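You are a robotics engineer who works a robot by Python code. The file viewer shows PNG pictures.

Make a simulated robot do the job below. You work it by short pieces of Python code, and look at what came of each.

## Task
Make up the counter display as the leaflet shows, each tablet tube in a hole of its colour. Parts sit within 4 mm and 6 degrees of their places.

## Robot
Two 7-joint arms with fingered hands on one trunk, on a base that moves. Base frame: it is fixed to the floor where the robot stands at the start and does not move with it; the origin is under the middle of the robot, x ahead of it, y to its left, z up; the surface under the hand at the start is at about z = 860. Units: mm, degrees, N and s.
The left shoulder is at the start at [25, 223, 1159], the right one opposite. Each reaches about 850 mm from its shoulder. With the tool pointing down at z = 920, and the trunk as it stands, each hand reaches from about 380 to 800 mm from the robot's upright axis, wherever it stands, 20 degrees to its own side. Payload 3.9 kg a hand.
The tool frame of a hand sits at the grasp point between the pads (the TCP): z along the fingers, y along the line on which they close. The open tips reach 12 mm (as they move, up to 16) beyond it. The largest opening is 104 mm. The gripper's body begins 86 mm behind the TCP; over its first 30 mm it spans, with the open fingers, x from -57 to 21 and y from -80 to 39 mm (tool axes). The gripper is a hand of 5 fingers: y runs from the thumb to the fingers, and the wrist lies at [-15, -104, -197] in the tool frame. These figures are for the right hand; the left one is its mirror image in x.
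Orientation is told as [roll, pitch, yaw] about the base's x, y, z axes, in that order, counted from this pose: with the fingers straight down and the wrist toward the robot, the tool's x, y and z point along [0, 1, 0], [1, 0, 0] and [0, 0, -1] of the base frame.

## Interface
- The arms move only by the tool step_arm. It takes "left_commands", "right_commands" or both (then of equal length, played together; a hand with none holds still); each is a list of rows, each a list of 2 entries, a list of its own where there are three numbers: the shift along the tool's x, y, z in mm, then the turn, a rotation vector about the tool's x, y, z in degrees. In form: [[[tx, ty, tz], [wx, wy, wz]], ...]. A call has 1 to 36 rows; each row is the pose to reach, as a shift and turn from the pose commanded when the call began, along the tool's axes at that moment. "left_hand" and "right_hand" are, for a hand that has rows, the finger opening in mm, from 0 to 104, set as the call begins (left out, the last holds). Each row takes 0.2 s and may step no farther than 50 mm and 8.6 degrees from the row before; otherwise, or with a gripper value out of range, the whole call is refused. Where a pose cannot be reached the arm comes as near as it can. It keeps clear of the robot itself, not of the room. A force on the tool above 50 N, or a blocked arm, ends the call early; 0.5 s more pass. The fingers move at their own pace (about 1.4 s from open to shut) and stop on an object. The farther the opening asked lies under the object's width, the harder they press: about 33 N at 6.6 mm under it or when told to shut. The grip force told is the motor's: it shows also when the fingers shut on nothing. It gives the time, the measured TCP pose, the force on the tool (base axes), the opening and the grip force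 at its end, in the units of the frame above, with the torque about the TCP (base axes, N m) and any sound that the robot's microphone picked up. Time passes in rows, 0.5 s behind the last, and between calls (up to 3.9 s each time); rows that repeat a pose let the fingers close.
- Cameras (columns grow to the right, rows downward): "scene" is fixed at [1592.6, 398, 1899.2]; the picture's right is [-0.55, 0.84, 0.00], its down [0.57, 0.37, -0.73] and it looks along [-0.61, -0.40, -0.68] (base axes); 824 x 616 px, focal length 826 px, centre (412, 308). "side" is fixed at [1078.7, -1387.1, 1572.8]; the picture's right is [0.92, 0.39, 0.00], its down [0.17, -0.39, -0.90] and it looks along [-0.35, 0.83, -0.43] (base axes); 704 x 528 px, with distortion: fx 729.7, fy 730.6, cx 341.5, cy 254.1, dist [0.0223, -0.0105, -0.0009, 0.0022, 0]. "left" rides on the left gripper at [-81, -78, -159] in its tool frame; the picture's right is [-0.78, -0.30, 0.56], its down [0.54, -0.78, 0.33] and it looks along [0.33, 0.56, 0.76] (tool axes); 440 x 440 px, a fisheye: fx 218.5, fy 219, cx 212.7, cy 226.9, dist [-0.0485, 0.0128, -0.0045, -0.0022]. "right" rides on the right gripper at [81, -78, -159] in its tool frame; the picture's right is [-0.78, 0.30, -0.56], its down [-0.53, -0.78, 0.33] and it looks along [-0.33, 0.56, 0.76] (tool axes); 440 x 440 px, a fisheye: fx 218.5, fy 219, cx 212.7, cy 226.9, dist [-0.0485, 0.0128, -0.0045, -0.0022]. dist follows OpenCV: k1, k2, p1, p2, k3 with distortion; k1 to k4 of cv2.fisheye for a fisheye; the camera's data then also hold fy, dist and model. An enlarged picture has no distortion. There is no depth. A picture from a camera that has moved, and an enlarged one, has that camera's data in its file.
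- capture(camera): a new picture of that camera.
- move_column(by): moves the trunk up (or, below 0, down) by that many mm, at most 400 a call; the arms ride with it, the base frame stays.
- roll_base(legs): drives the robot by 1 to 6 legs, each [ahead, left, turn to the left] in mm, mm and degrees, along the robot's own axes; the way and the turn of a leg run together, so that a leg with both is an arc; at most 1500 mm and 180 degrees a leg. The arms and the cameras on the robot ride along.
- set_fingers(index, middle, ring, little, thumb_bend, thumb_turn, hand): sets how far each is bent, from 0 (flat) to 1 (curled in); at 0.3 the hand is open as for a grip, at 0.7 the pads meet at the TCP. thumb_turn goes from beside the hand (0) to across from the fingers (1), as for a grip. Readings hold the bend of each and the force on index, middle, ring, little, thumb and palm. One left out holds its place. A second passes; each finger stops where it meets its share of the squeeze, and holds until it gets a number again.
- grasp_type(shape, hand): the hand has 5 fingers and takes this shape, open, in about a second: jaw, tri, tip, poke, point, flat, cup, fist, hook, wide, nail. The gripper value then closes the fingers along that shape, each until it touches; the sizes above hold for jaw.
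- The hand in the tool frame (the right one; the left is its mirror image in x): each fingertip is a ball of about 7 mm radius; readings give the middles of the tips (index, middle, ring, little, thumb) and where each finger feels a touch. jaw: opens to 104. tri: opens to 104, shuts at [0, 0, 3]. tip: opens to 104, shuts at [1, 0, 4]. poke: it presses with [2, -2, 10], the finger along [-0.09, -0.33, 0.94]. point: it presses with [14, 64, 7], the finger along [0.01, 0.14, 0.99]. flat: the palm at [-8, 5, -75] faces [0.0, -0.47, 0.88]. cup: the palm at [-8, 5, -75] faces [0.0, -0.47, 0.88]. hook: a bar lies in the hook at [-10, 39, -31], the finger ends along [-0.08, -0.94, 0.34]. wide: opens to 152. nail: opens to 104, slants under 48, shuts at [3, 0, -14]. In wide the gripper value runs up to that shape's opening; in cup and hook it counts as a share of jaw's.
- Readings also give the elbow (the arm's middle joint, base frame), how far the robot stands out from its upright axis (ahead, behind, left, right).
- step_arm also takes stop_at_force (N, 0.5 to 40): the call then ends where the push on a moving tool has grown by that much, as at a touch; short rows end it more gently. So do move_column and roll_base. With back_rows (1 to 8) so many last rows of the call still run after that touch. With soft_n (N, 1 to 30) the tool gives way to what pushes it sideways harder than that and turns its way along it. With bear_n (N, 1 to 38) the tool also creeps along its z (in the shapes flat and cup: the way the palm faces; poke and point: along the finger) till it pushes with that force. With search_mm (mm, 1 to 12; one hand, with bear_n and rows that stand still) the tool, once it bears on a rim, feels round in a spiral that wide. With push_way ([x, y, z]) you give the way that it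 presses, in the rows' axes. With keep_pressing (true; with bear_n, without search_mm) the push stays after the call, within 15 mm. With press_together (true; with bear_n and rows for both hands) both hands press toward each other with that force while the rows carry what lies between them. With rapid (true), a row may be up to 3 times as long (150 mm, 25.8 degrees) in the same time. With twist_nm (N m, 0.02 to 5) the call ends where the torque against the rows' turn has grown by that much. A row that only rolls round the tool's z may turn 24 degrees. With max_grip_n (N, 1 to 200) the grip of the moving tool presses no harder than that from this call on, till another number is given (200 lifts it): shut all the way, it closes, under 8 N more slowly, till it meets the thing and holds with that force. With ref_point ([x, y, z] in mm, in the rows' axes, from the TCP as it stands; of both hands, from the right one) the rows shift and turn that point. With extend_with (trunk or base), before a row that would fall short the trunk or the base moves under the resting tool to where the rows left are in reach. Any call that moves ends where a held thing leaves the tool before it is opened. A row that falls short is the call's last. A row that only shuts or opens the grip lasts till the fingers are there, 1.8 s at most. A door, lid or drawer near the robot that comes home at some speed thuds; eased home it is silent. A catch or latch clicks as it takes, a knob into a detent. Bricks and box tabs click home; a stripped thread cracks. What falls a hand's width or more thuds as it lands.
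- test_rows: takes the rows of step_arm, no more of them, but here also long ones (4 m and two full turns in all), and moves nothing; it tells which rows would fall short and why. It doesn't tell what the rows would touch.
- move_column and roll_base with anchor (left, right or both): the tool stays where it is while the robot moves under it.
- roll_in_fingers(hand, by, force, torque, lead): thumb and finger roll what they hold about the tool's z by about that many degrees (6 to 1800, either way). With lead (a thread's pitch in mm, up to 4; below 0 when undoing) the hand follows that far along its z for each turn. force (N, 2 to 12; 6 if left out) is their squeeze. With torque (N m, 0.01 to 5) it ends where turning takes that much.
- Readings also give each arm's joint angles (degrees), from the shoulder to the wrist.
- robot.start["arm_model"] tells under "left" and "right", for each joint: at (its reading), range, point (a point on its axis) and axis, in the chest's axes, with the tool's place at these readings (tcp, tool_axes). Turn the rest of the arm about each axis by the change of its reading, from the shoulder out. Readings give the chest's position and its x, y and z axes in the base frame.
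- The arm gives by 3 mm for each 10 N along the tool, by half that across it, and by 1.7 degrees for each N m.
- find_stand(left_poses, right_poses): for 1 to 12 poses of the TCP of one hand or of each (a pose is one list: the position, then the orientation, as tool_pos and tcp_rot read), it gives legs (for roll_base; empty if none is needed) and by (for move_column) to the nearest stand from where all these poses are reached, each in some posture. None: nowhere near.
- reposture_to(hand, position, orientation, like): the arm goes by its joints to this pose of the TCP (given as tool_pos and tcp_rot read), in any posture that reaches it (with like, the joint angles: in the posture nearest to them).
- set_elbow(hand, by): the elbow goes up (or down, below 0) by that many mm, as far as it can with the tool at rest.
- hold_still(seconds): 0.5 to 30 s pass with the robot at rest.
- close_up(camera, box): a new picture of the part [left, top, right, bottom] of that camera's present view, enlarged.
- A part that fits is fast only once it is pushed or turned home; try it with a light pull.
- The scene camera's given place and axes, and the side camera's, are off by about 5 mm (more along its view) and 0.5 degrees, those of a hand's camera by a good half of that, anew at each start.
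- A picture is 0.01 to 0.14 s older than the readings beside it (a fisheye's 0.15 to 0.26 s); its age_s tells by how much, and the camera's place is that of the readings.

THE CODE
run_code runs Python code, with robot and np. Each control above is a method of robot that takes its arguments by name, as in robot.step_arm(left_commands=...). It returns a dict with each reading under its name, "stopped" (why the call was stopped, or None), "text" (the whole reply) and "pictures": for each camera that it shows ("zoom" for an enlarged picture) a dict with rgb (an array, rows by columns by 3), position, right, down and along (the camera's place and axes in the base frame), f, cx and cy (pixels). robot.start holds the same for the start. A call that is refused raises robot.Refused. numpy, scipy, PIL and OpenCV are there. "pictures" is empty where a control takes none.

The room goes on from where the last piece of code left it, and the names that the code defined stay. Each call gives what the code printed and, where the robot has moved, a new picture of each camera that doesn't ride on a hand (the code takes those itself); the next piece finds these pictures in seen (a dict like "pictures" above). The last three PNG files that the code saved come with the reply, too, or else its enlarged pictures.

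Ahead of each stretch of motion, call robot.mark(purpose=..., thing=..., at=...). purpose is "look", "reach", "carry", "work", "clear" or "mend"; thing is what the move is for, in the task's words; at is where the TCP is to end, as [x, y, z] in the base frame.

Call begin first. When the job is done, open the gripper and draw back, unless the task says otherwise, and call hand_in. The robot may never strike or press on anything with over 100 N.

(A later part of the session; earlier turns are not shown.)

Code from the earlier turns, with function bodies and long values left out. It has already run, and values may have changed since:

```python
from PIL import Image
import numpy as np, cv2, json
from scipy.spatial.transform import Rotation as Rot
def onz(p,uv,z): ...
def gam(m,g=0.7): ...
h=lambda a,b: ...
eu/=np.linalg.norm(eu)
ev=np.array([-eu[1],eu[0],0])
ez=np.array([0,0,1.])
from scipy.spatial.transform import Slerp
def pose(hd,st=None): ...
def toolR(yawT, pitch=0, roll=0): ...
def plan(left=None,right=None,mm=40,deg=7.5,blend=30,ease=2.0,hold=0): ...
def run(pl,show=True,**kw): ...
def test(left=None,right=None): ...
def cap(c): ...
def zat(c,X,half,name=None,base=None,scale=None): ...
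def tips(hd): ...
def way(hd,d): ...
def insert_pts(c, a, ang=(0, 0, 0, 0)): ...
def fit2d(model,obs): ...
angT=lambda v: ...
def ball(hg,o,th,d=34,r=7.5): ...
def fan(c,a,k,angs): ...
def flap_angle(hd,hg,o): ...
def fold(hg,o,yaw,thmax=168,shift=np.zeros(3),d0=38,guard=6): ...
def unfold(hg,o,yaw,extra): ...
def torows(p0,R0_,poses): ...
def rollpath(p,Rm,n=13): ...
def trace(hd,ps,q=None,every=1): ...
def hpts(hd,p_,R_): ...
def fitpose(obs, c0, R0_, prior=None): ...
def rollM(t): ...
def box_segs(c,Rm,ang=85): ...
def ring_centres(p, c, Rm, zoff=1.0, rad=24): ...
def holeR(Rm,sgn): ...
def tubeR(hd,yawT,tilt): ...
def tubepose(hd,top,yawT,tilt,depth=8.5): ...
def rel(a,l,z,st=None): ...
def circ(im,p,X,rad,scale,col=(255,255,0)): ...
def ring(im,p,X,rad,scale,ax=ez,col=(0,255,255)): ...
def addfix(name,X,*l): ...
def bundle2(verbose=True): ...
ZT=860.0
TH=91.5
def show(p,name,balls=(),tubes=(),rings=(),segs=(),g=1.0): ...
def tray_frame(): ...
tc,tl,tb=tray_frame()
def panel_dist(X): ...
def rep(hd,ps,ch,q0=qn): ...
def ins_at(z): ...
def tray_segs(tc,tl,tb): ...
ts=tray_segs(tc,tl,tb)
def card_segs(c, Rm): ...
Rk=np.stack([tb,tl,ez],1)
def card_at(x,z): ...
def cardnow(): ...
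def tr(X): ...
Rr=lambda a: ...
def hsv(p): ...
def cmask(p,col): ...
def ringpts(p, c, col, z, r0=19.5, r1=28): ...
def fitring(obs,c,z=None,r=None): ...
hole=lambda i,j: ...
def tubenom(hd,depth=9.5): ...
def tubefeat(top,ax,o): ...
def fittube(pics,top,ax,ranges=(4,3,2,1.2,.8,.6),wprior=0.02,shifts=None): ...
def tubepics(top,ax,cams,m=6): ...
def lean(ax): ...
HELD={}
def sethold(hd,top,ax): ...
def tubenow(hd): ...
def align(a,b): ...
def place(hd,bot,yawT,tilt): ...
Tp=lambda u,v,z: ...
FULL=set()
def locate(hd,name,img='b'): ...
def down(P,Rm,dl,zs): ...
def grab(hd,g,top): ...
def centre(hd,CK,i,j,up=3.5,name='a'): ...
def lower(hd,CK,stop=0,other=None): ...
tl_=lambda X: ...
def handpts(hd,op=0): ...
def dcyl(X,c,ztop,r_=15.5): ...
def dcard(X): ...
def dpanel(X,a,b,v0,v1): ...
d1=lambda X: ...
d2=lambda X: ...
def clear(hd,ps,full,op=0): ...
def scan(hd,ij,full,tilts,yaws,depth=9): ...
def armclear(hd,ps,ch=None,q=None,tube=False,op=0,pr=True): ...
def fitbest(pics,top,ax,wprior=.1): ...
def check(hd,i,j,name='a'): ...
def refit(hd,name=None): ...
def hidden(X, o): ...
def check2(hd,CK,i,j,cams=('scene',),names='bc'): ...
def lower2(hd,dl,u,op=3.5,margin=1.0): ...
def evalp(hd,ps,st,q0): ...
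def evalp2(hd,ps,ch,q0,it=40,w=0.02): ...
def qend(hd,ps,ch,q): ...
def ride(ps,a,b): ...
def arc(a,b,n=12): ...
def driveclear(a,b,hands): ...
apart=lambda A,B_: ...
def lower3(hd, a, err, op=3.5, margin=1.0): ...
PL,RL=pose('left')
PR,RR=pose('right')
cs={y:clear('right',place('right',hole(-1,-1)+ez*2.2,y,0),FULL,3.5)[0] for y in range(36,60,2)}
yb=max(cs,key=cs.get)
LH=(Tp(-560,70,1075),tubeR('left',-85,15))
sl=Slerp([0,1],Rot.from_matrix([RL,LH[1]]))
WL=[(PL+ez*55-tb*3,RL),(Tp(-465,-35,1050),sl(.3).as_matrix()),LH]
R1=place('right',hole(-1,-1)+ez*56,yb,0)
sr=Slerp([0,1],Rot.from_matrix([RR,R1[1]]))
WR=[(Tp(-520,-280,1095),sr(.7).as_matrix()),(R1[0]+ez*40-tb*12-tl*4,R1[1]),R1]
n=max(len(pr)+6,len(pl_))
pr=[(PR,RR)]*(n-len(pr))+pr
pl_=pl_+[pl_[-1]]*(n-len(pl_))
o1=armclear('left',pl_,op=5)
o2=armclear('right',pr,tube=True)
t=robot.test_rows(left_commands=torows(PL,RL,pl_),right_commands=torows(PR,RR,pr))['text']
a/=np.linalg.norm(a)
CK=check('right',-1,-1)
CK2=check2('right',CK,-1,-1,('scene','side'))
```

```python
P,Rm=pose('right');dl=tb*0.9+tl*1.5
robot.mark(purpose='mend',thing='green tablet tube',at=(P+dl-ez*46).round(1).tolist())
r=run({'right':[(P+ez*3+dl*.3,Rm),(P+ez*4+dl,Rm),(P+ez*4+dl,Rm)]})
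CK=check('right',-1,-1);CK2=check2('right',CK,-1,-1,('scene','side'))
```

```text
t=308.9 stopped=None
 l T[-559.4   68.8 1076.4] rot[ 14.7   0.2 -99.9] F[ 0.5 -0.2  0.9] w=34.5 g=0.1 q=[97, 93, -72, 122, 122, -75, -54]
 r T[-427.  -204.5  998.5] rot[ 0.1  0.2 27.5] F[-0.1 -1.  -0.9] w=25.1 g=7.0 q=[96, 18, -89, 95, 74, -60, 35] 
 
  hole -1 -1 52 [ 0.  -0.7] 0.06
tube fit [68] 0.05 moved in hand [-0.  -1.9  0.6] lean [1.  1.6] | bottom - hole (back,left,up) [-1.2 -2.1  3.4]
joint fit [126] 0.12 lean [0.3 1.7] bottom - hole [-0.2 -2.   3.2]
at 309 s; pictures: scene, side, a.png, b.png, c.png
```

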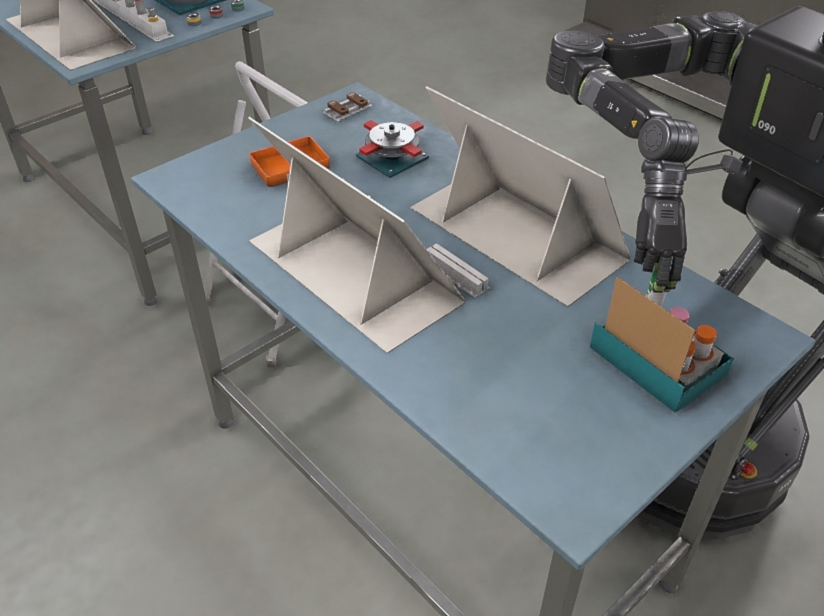

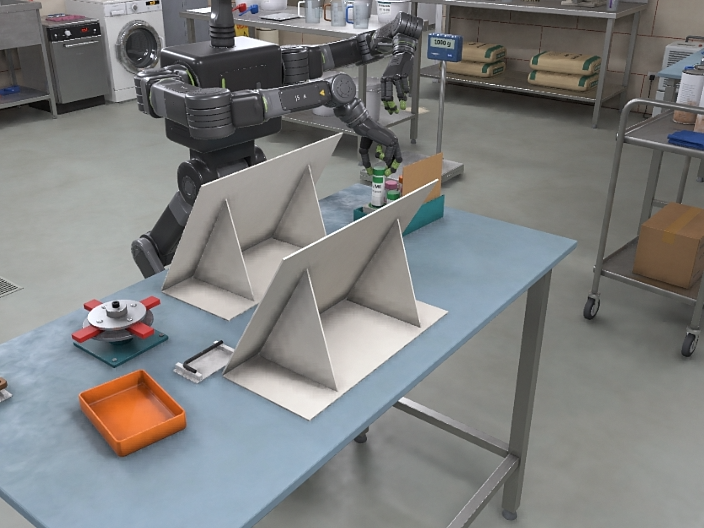

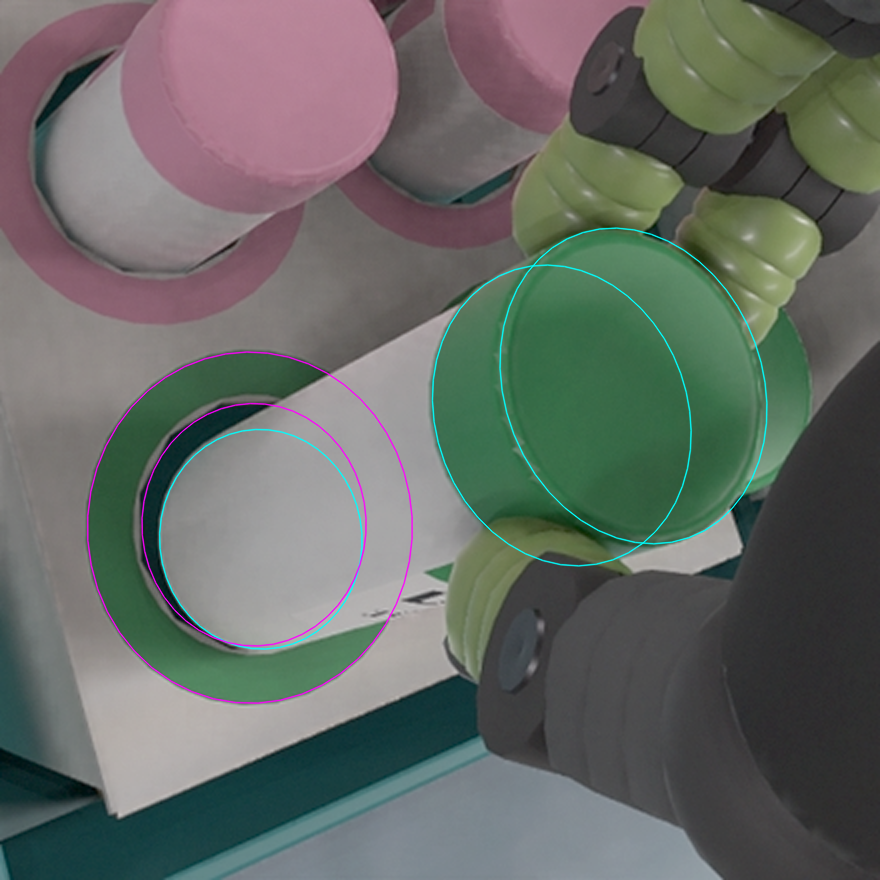

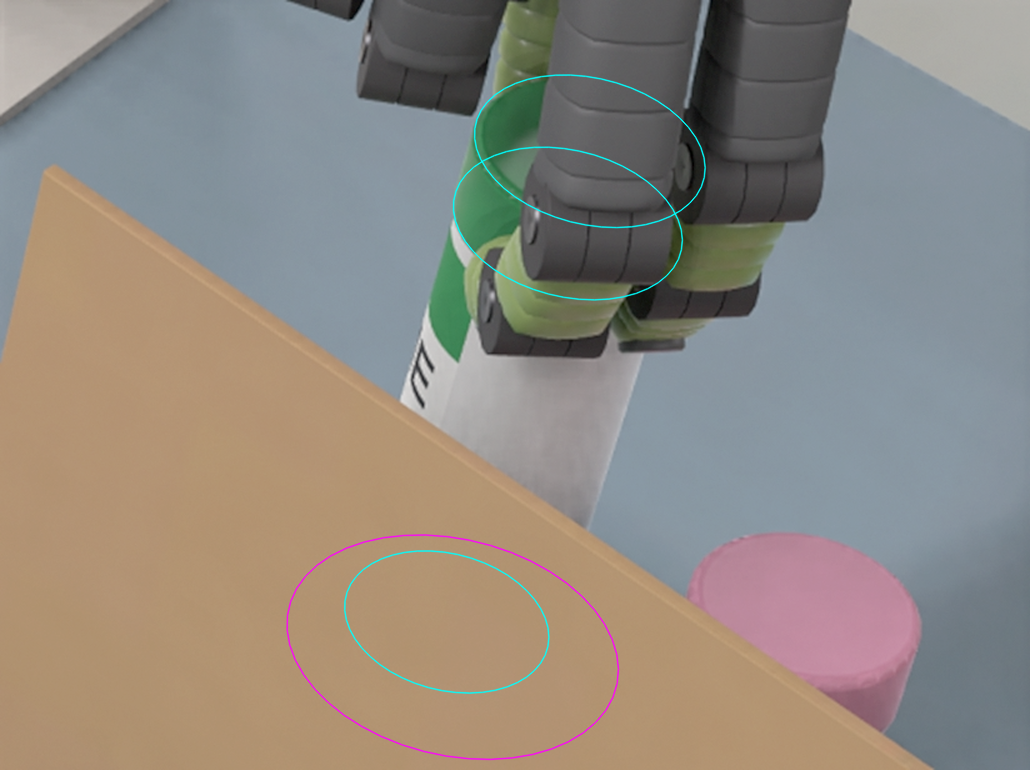

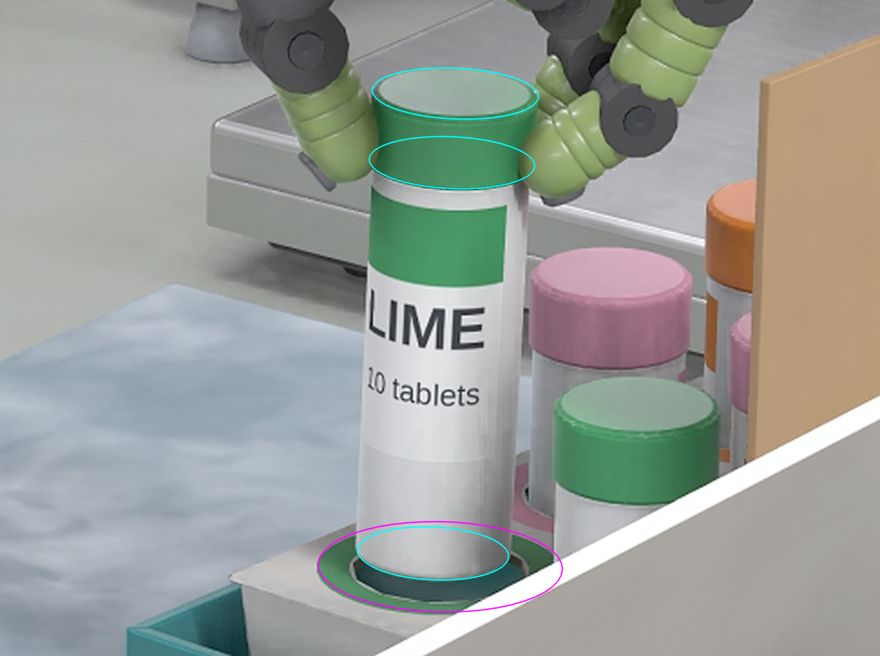

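```python
P,Rm=pose('right');dl=tb*0.6+tl*1.9;u=3.3;ah=tb*0.01+tl*0.028
zs=[0,0.5,2,4.5,8,12,17,22,27,32,37,42,46,49,51,52.5]
robot.mark(purpose='carry',thing='green tablet tube',at=(P+dl-ez*50).round(1).tolist())
r=run({'right':[(P+dl-ez*z-ah*max(0,z-u-3),Rm) for z in zs]},stop_at_force=2.5)
print('went down',round((P-pose('right')[0])[2],1))
show(zat('right',[hole(-1,-1)+ez*z+d*55 for z in(40,100) for d in(eu,-eu,ev,-ev)],8),'a',g=.65)
zat('side',[hole(-1,-1)+ez*z+d*55 for z in(40,130) for d in(eu,-eu,ev,-ev)],4,'b')
show(zat('left',[tc+ez*z+d*90 for z in(40,130) for d in(eu,-eu,ev,-ev)],4),'c',g=.65)
```

```text
t=312.9 stopped=stopped in row 16 (right hand): the force on the tool changed by as much as was asked; the commanded pose now lies on the row's line, as far along as the tool got
 l T[-559.5   68.8 1076.4] rot[ 14.7   0.2 -99.9] F[0.4 0.1 0. ] w=34.5 g=0.0 q=[97, 93, -72, 122, 122, -75, -55]
 r T[-427.7 -202.8  949. ] rot[ 0.1  0.2 27.5] F[-0.8 -0.8  0.4] w=25.5 g=6.8 q=[91, 18, -91, 95, 68, -57, 36] 
 
went down 49.5
at 313 s; pictures: scene, side, a.png, b.png, c.png
```

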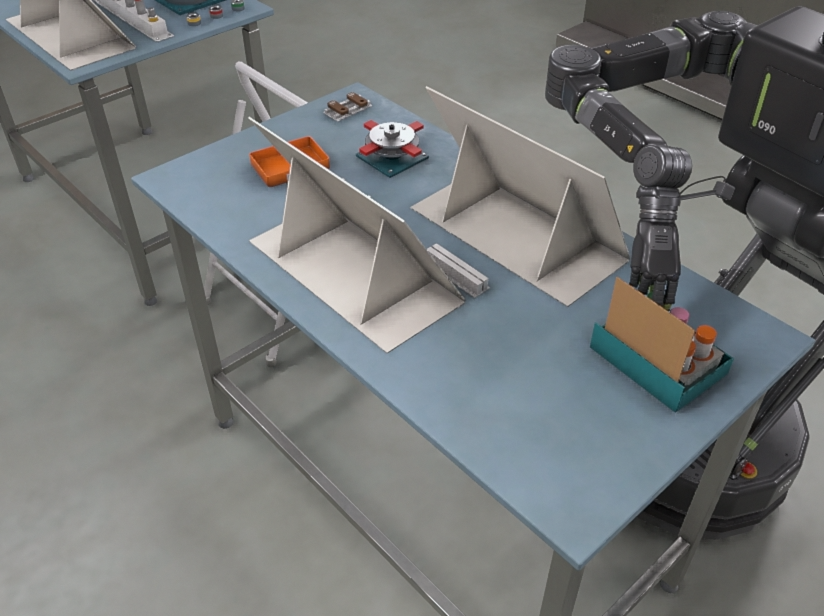

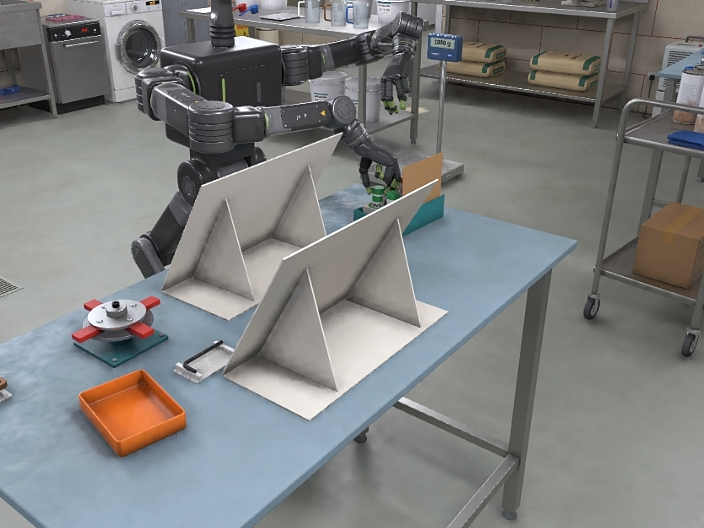

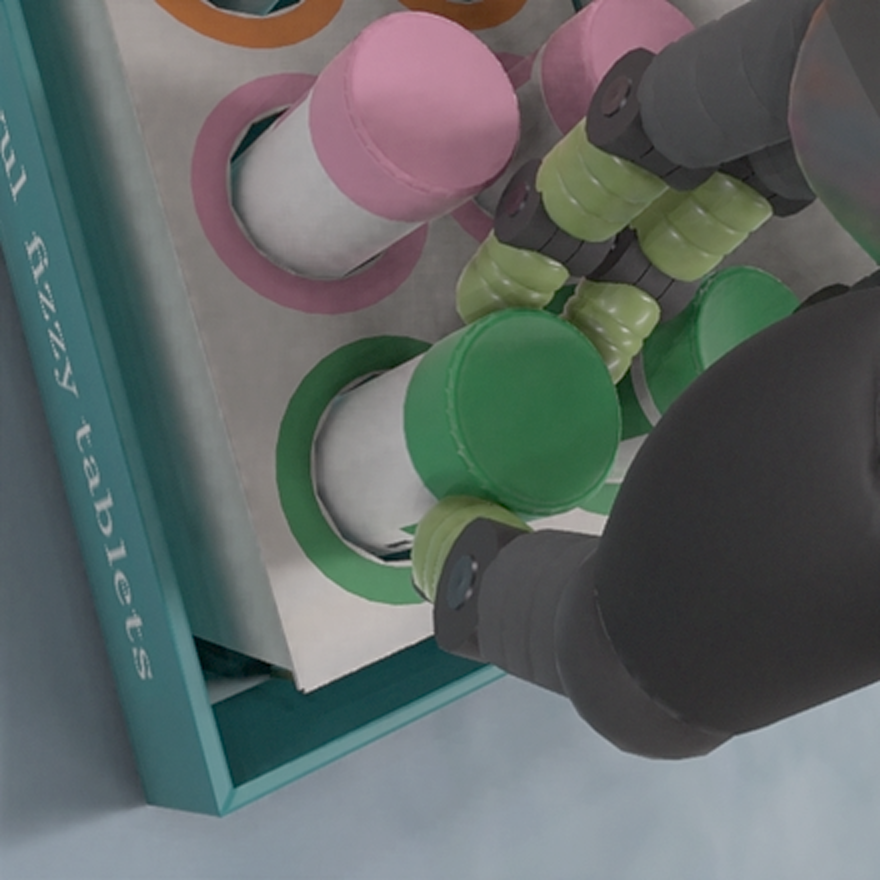

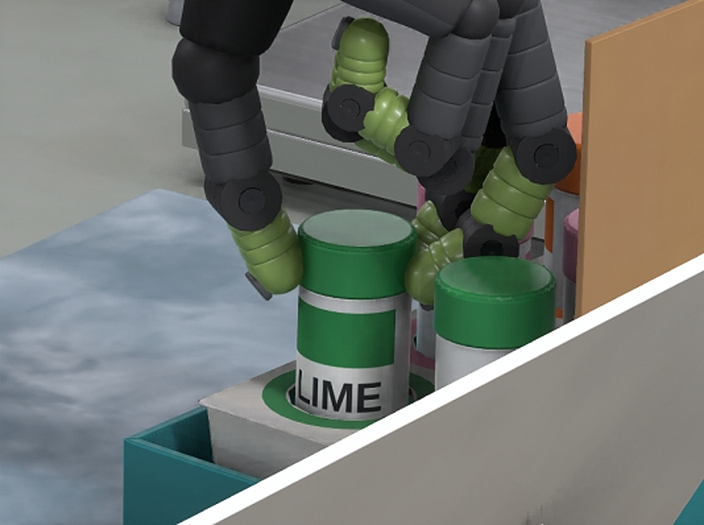

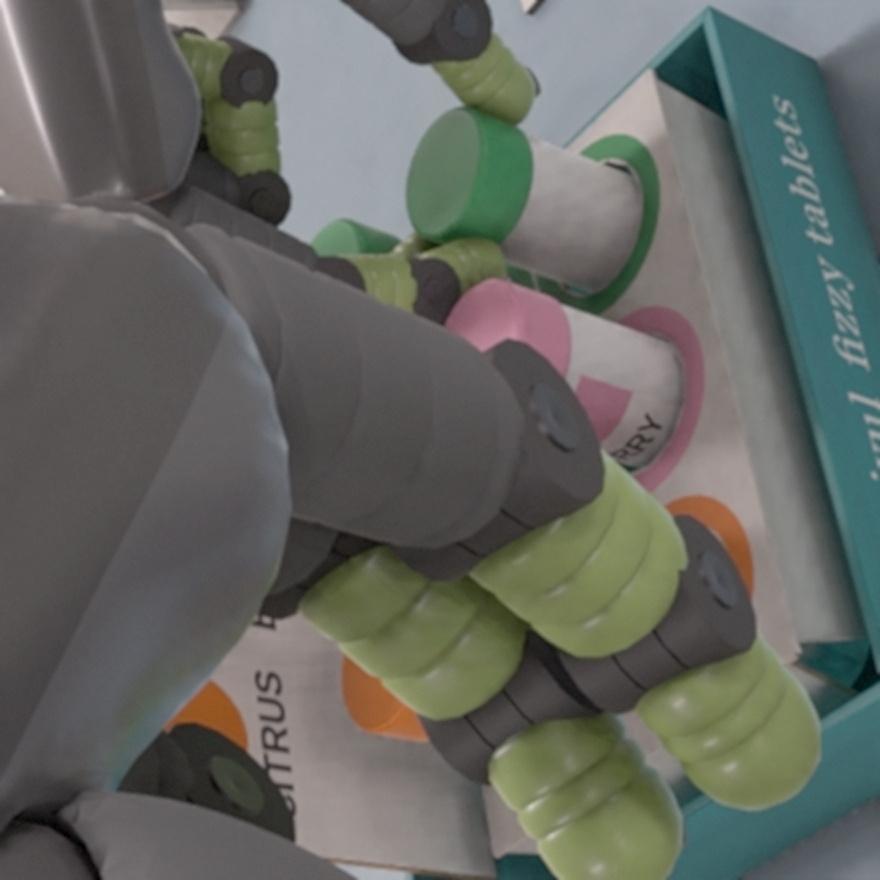

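```python
PR,RR=pose('right')
RH=(Tp(-545,-235,1115),toolR(15))
W=[(PR+ez*60-tb*2,RR),RH];pr=[(PR,RR)]*3+plan(right=W,mm=30,blend=22,ease=2.5)['right']
o=armclear('right',pr,op=4);print([round(clear('right',w,FULL,3.5)[0],1) for w in pr[:7]],apart([pose('left')]*len(pr),pr))
if 'every row is in reach' in test(right=W) and o[:,:3].min()>15:
    robot.mark(purpose='clear',thing='counter display',at=RH[0].round(1).tolist())
    r=run({'right':pr},right_hand=34)
    FULL.add((-1,-1))
    tb_=[(hole(*k)+ez*93.7,ez) for k in FULL]
    box=[tc+ez*z+tb*x+tl*y for z in(0,120) for x in(-70,70) for y in(-95,95)]
    pR=zat('right',box,4);show(pR,'a',g=.65)
    show(zat('left',box,4),'b',g=.65)
    show(zat('scene',box+[tc+tb*63+tl*y+ez*175 for y in(-77,77)],4),'c',tubes=tb_,segs=ts+card_segs(tc+tb*63+ez*172,Rk),g=.8)
```

```text
min card/stand1/stand2 [ 20.  37. 326.] at [0 0 0] of 13 ik err [0. 0.] q [113.  21. -81. 118.  78. -88.  79.]
[np.float64(2.4), np.float64(2.4), np.float64(2.4), np.float64(5.4), np.float64(20.5), np.float64(45.2), np.float64(67.4)] 183
every row is in reach
right fingertips at the last pose, as now bent (base frame): [[401.0, 191.0, 1110.0], [401.0, 173.0, 1110.0], [380.0, 157.0, 1180.0], [379.0, 145.0, 1184.0], [362.0, 182.0, 1112.0]]
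t=317.4 stopped=None
 l T[-559.9   68.8 1076.6] rot[ 14.8   0.2 -99.9] F[ 0.  -0.3 -1.3] w=34.5 g=0.0 q=[97, 93, -72, 122, 122, -75, -55]
 r T[-544.1 -234.5 1114.3] rot[ 0.3 -0.1  0.3] F[ 1.  -0.8  0.3] w=33.6 g=0.0 q=[113, 21, -81, 119, 78, -88, 79]
at 317 s; pictures: scene, side, a.png, b.png, c.png
```

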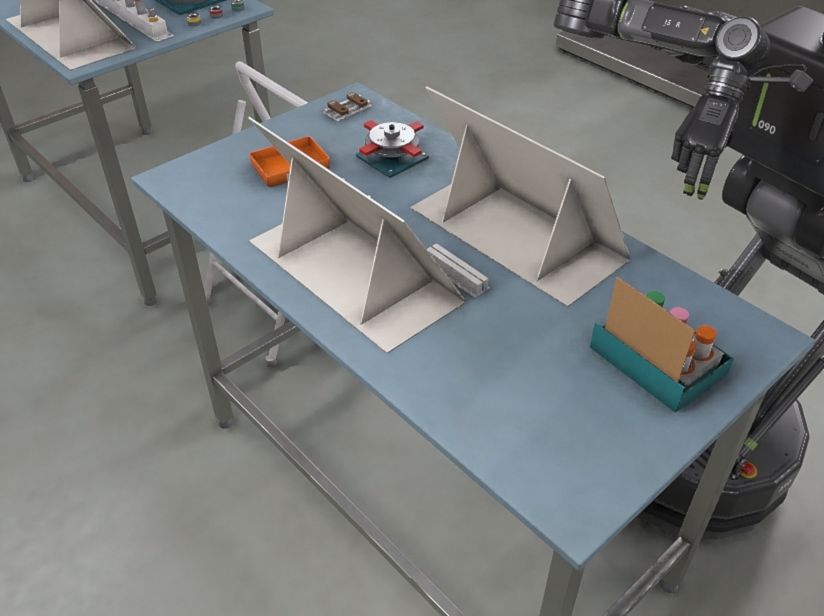

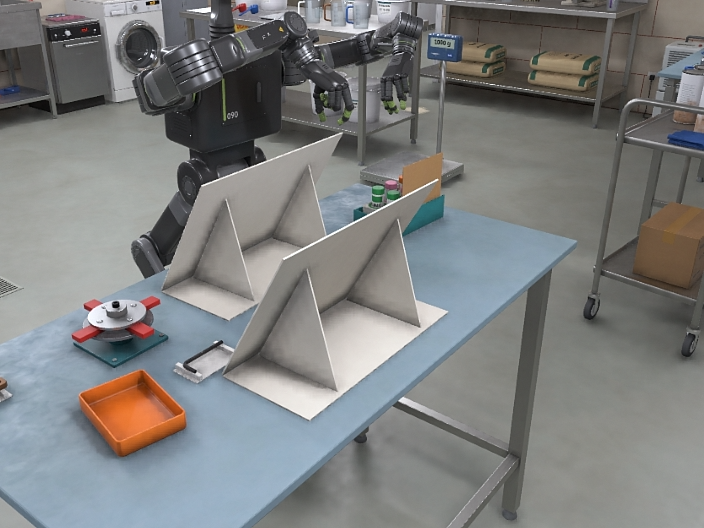

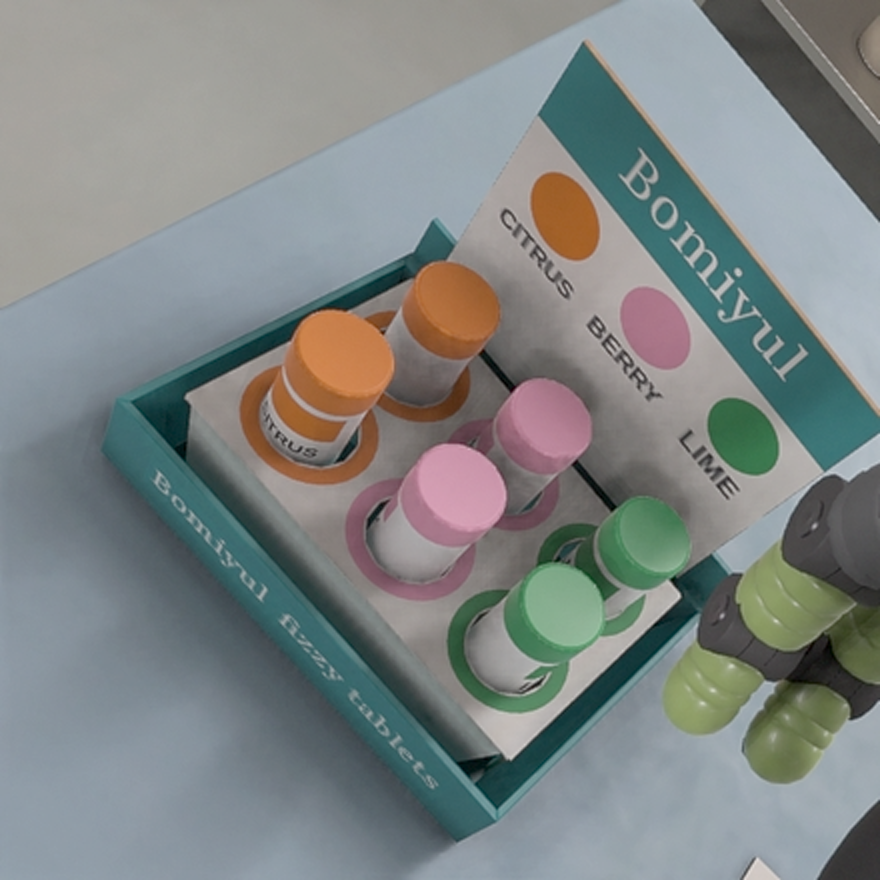

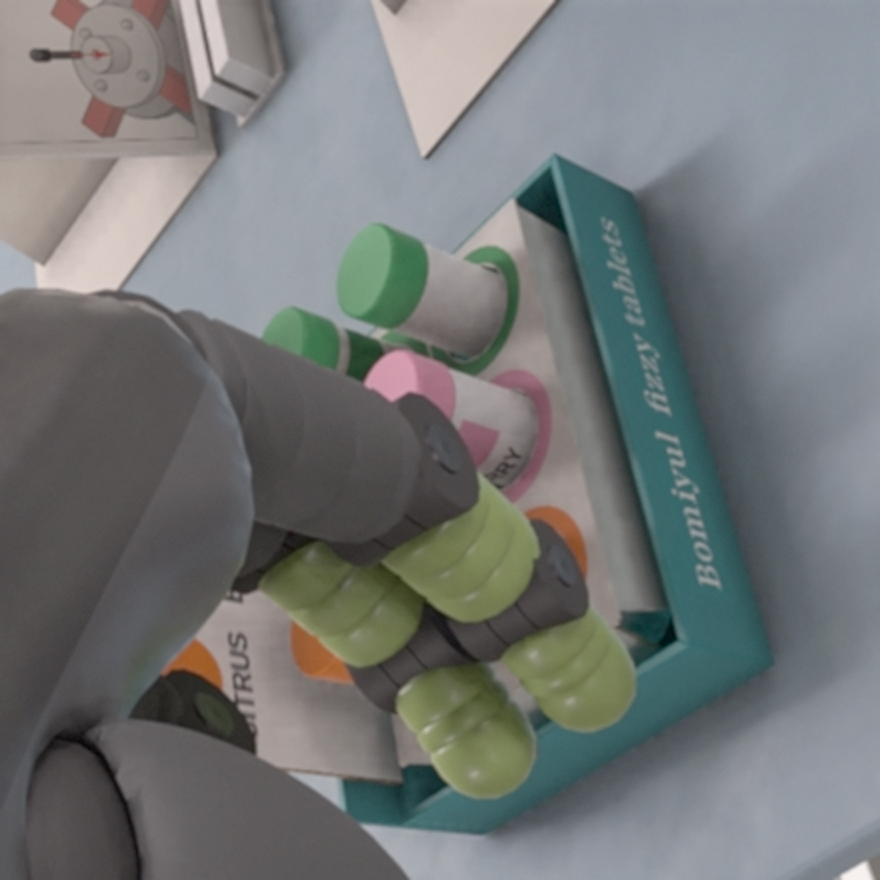

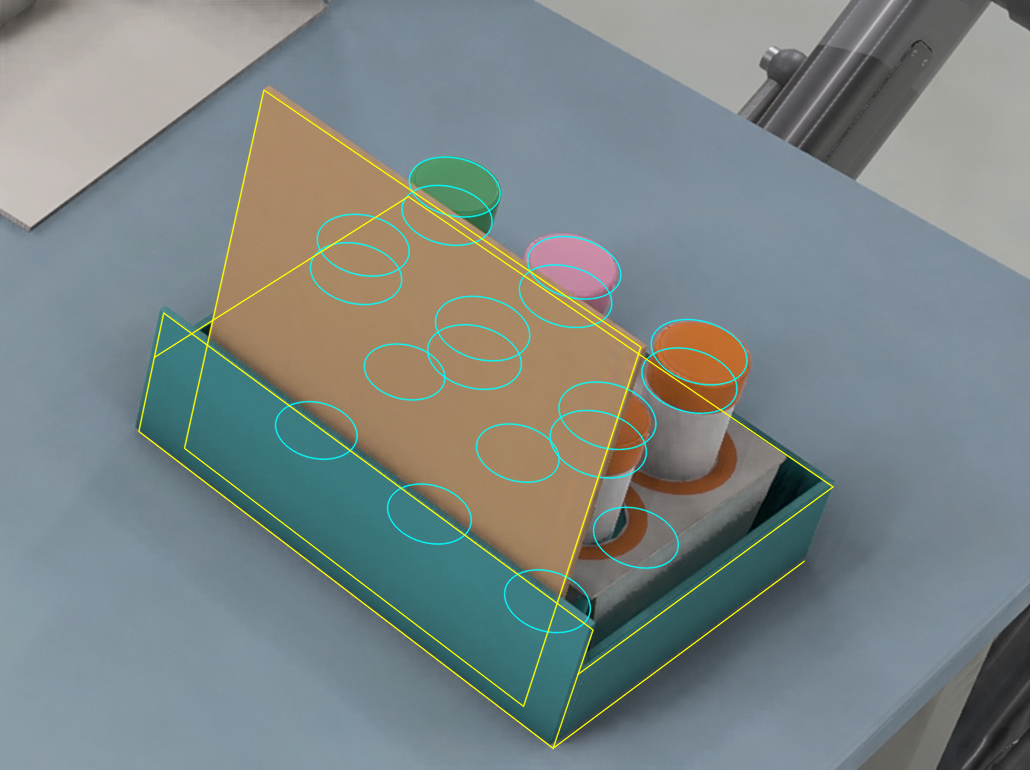

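```python
b=cap('right')
for k in sorted(FULL):
    top=hole(*k)+ez*93.7
    p=zat('right',[top+ez*z+d*22 for z in(3,-50) for d in(eu,-eu,ev,-ev)],3,base=b)
    m=cmask(p,k[0]).astype(np.uint8)
    # far rim of the cap's top, by the edge fit on the cap alone
    TH0=TH;TH=42.;t,a,n_,e_=fitbest([p],top,ez,wprior=.6);TH=TH0
    print(k,'cap top - nominal',np.round([(t-top)@d for d in(tb,tl,ez)],1),n_,e_)
for nm,uv,z in[('card top L',h(585,42),172),('tray FL',h(122,401),37.7),('tray FR',h(497,819),37.7),('tray BL',h(436,217),59.6),('deck FL',h(187,398),48.8),('deck FR',h(508,758),48.8),('deck BR',h(681,595),48.8)]:
    print(nm,tr(onz(pR,uv,ZT+z)))
s0=robot.start['pictures']['scene']['rgb'];s1=cap('scene')['rgb']
Image.fromarray(np.vstack([s0[50:420,100:824],s1[50:420,100:824]])).save('a.png')
Image.fromarray(cv2.resize(gam(b['rgb'],.7),None,fx=2,fy=2)).save('b.png')
pp=zat('side',[tc+ez*z+tb*x+tl*y for z in(0,175) for x in(-70,70) for y in(-95,95)],3);show(pp,'c',tubes=tb_,segs=card_segs(tc+tb*63+ez*172,Rk),g=.8)
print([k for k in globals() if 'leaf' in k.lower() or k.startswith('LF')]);import os;print([f for f in os.listdir('.') if f.endswith('.png') and not f[0].isdigit()][:40])
```

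```text
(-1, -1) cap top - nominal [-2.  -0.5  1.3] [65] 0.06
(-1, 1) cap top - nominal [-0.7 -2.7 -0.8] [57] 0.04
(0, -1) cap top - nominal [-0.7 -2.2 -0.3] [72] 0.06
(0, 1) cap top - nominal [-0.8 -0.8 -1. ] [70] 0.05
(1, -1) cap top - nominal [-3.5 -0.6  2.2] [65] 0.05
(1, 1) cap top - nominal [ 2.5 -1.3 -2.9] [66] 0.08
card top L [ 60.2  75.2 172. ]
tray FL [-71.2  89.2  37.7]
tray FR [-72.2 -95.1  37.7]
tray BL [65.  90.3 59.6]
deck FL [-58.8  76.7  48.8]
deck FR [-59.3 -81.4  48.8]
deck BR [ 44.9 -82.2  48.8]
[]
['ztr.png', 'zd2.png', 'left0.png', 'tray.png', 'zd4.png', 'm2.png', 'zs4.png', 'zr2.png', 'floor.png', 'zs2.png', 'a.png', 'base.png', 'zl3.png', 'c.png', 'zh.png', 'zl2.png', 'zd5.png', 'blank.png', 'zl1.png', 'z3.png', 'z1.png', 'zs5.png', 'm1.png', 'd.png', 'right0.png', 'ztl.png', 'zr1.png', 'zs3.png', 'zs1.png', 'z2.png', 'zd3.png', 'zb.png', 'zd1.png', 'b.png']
at 317 s; pictures: a.png, b.png, c.png
```

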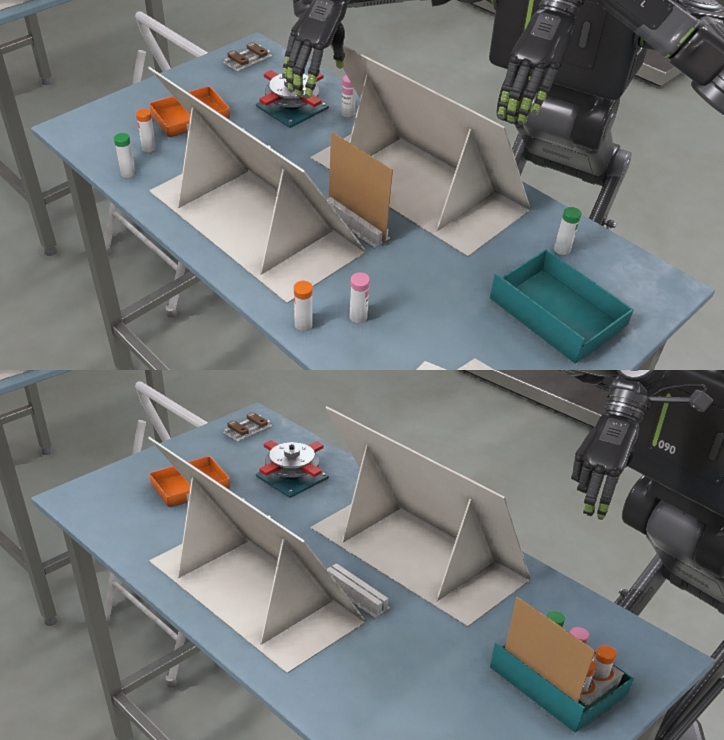

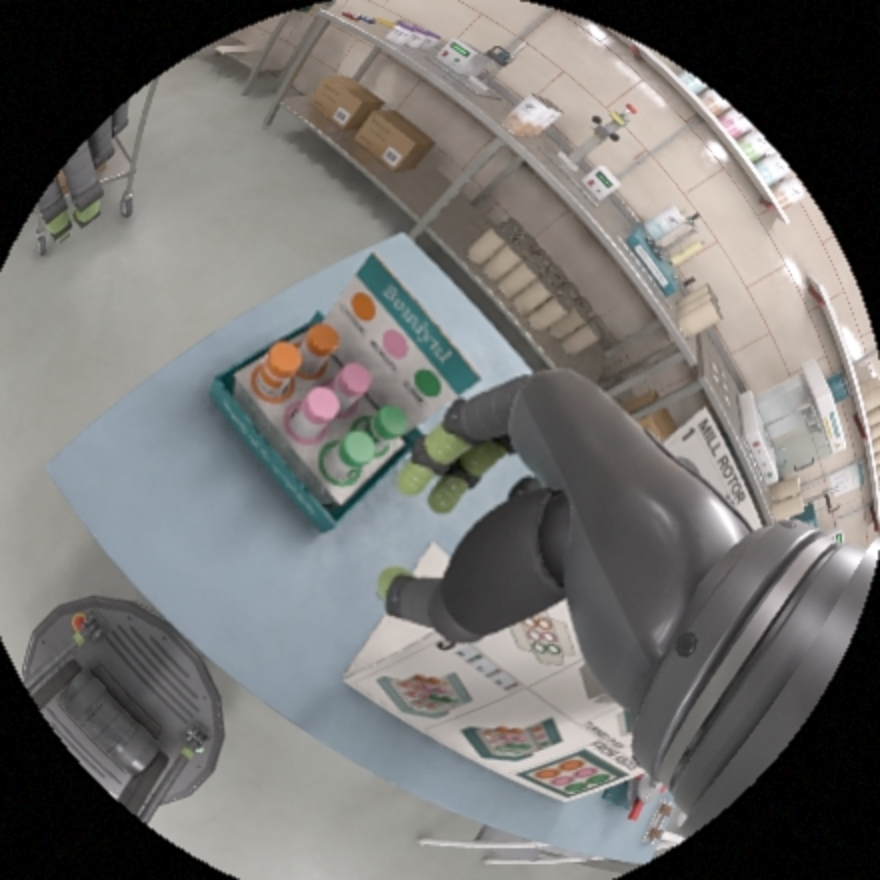

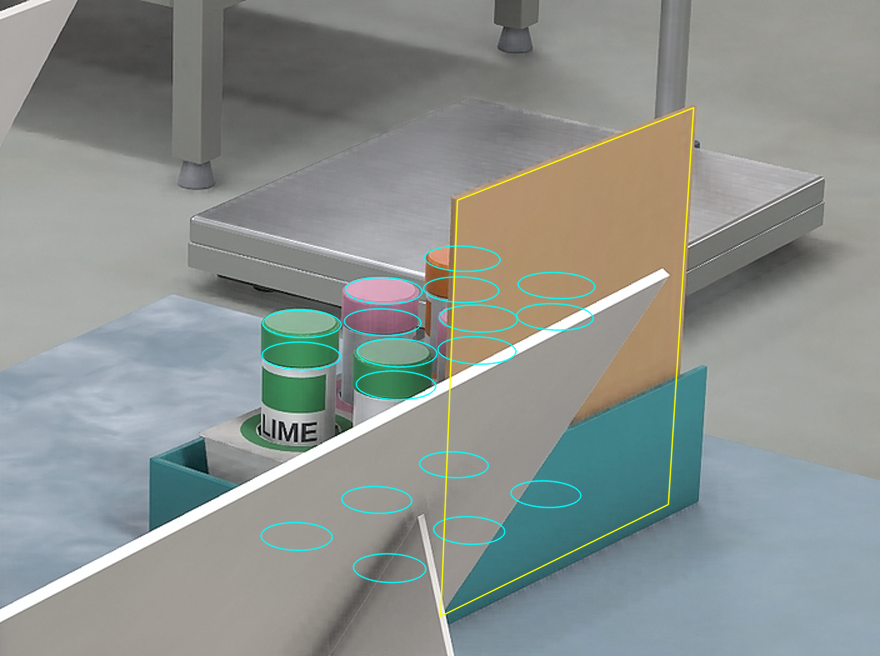

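```python
for n,bx in(('a',[180,310,270,375]),('b',[225,345,325,410])):
    p=robot.close_up(camera='right',box=bx)['pictures']['zoom'];im=Image.fromarray(gam(p['rgb'],.75));im.resize((im.width*2,im.height*2),Image.LANCZOS).save(n+'.png')
```

```text
at 317 s; pictures: a.png, b.png
```

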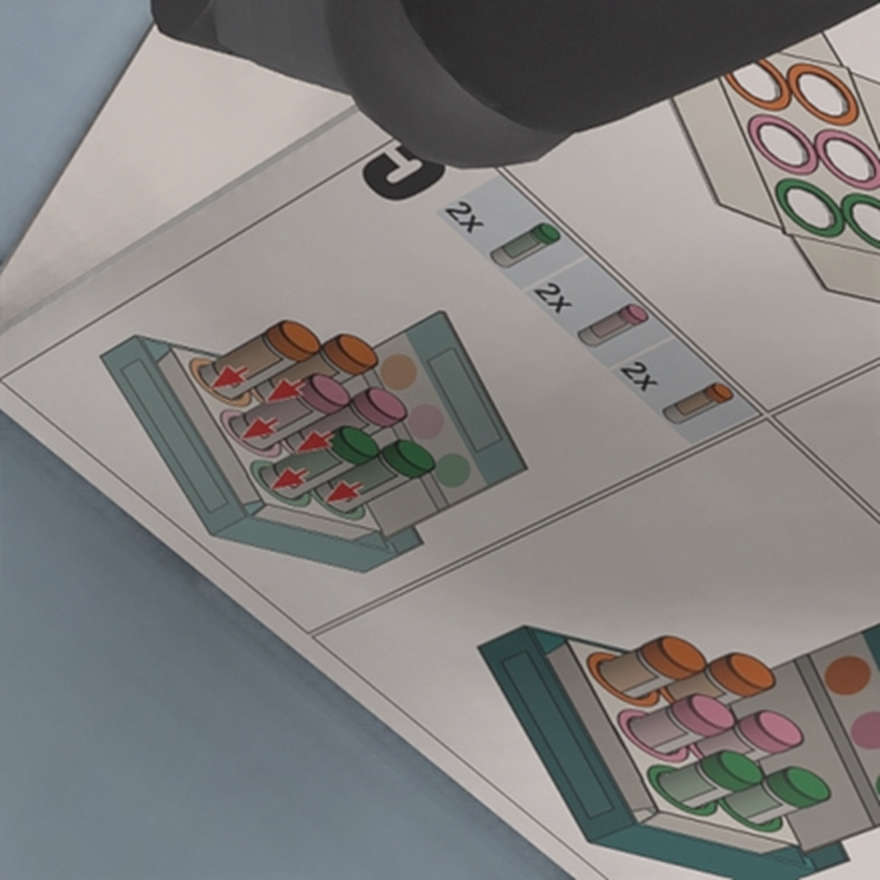

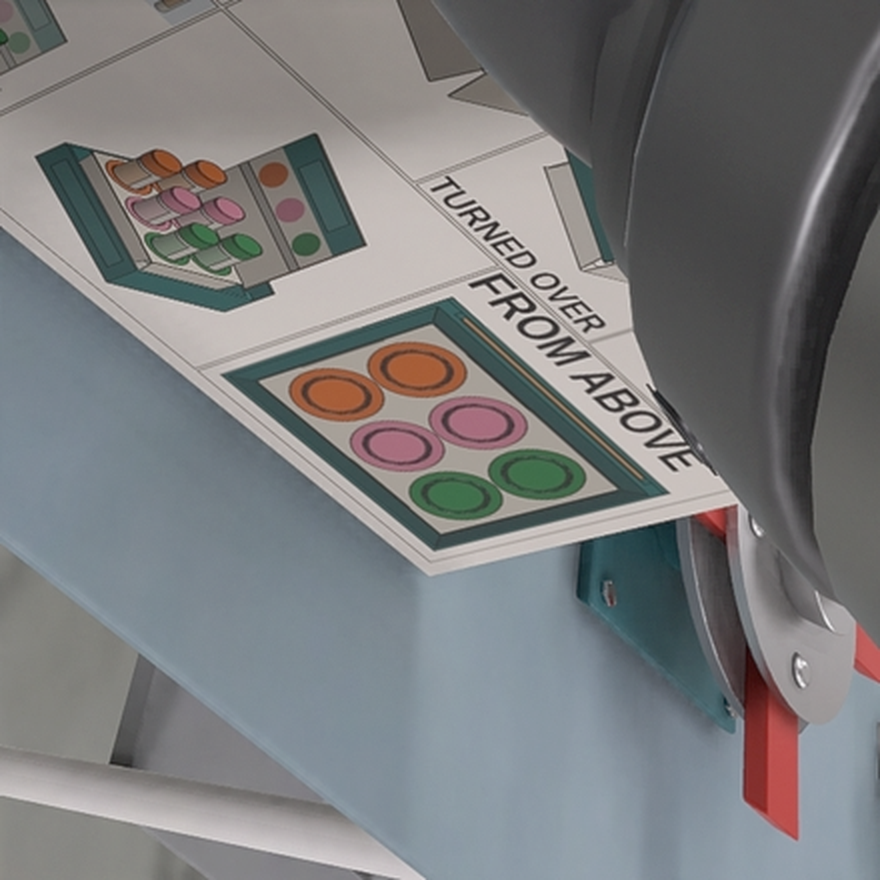

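Request:
hand_in()

```text
Handed in.
```

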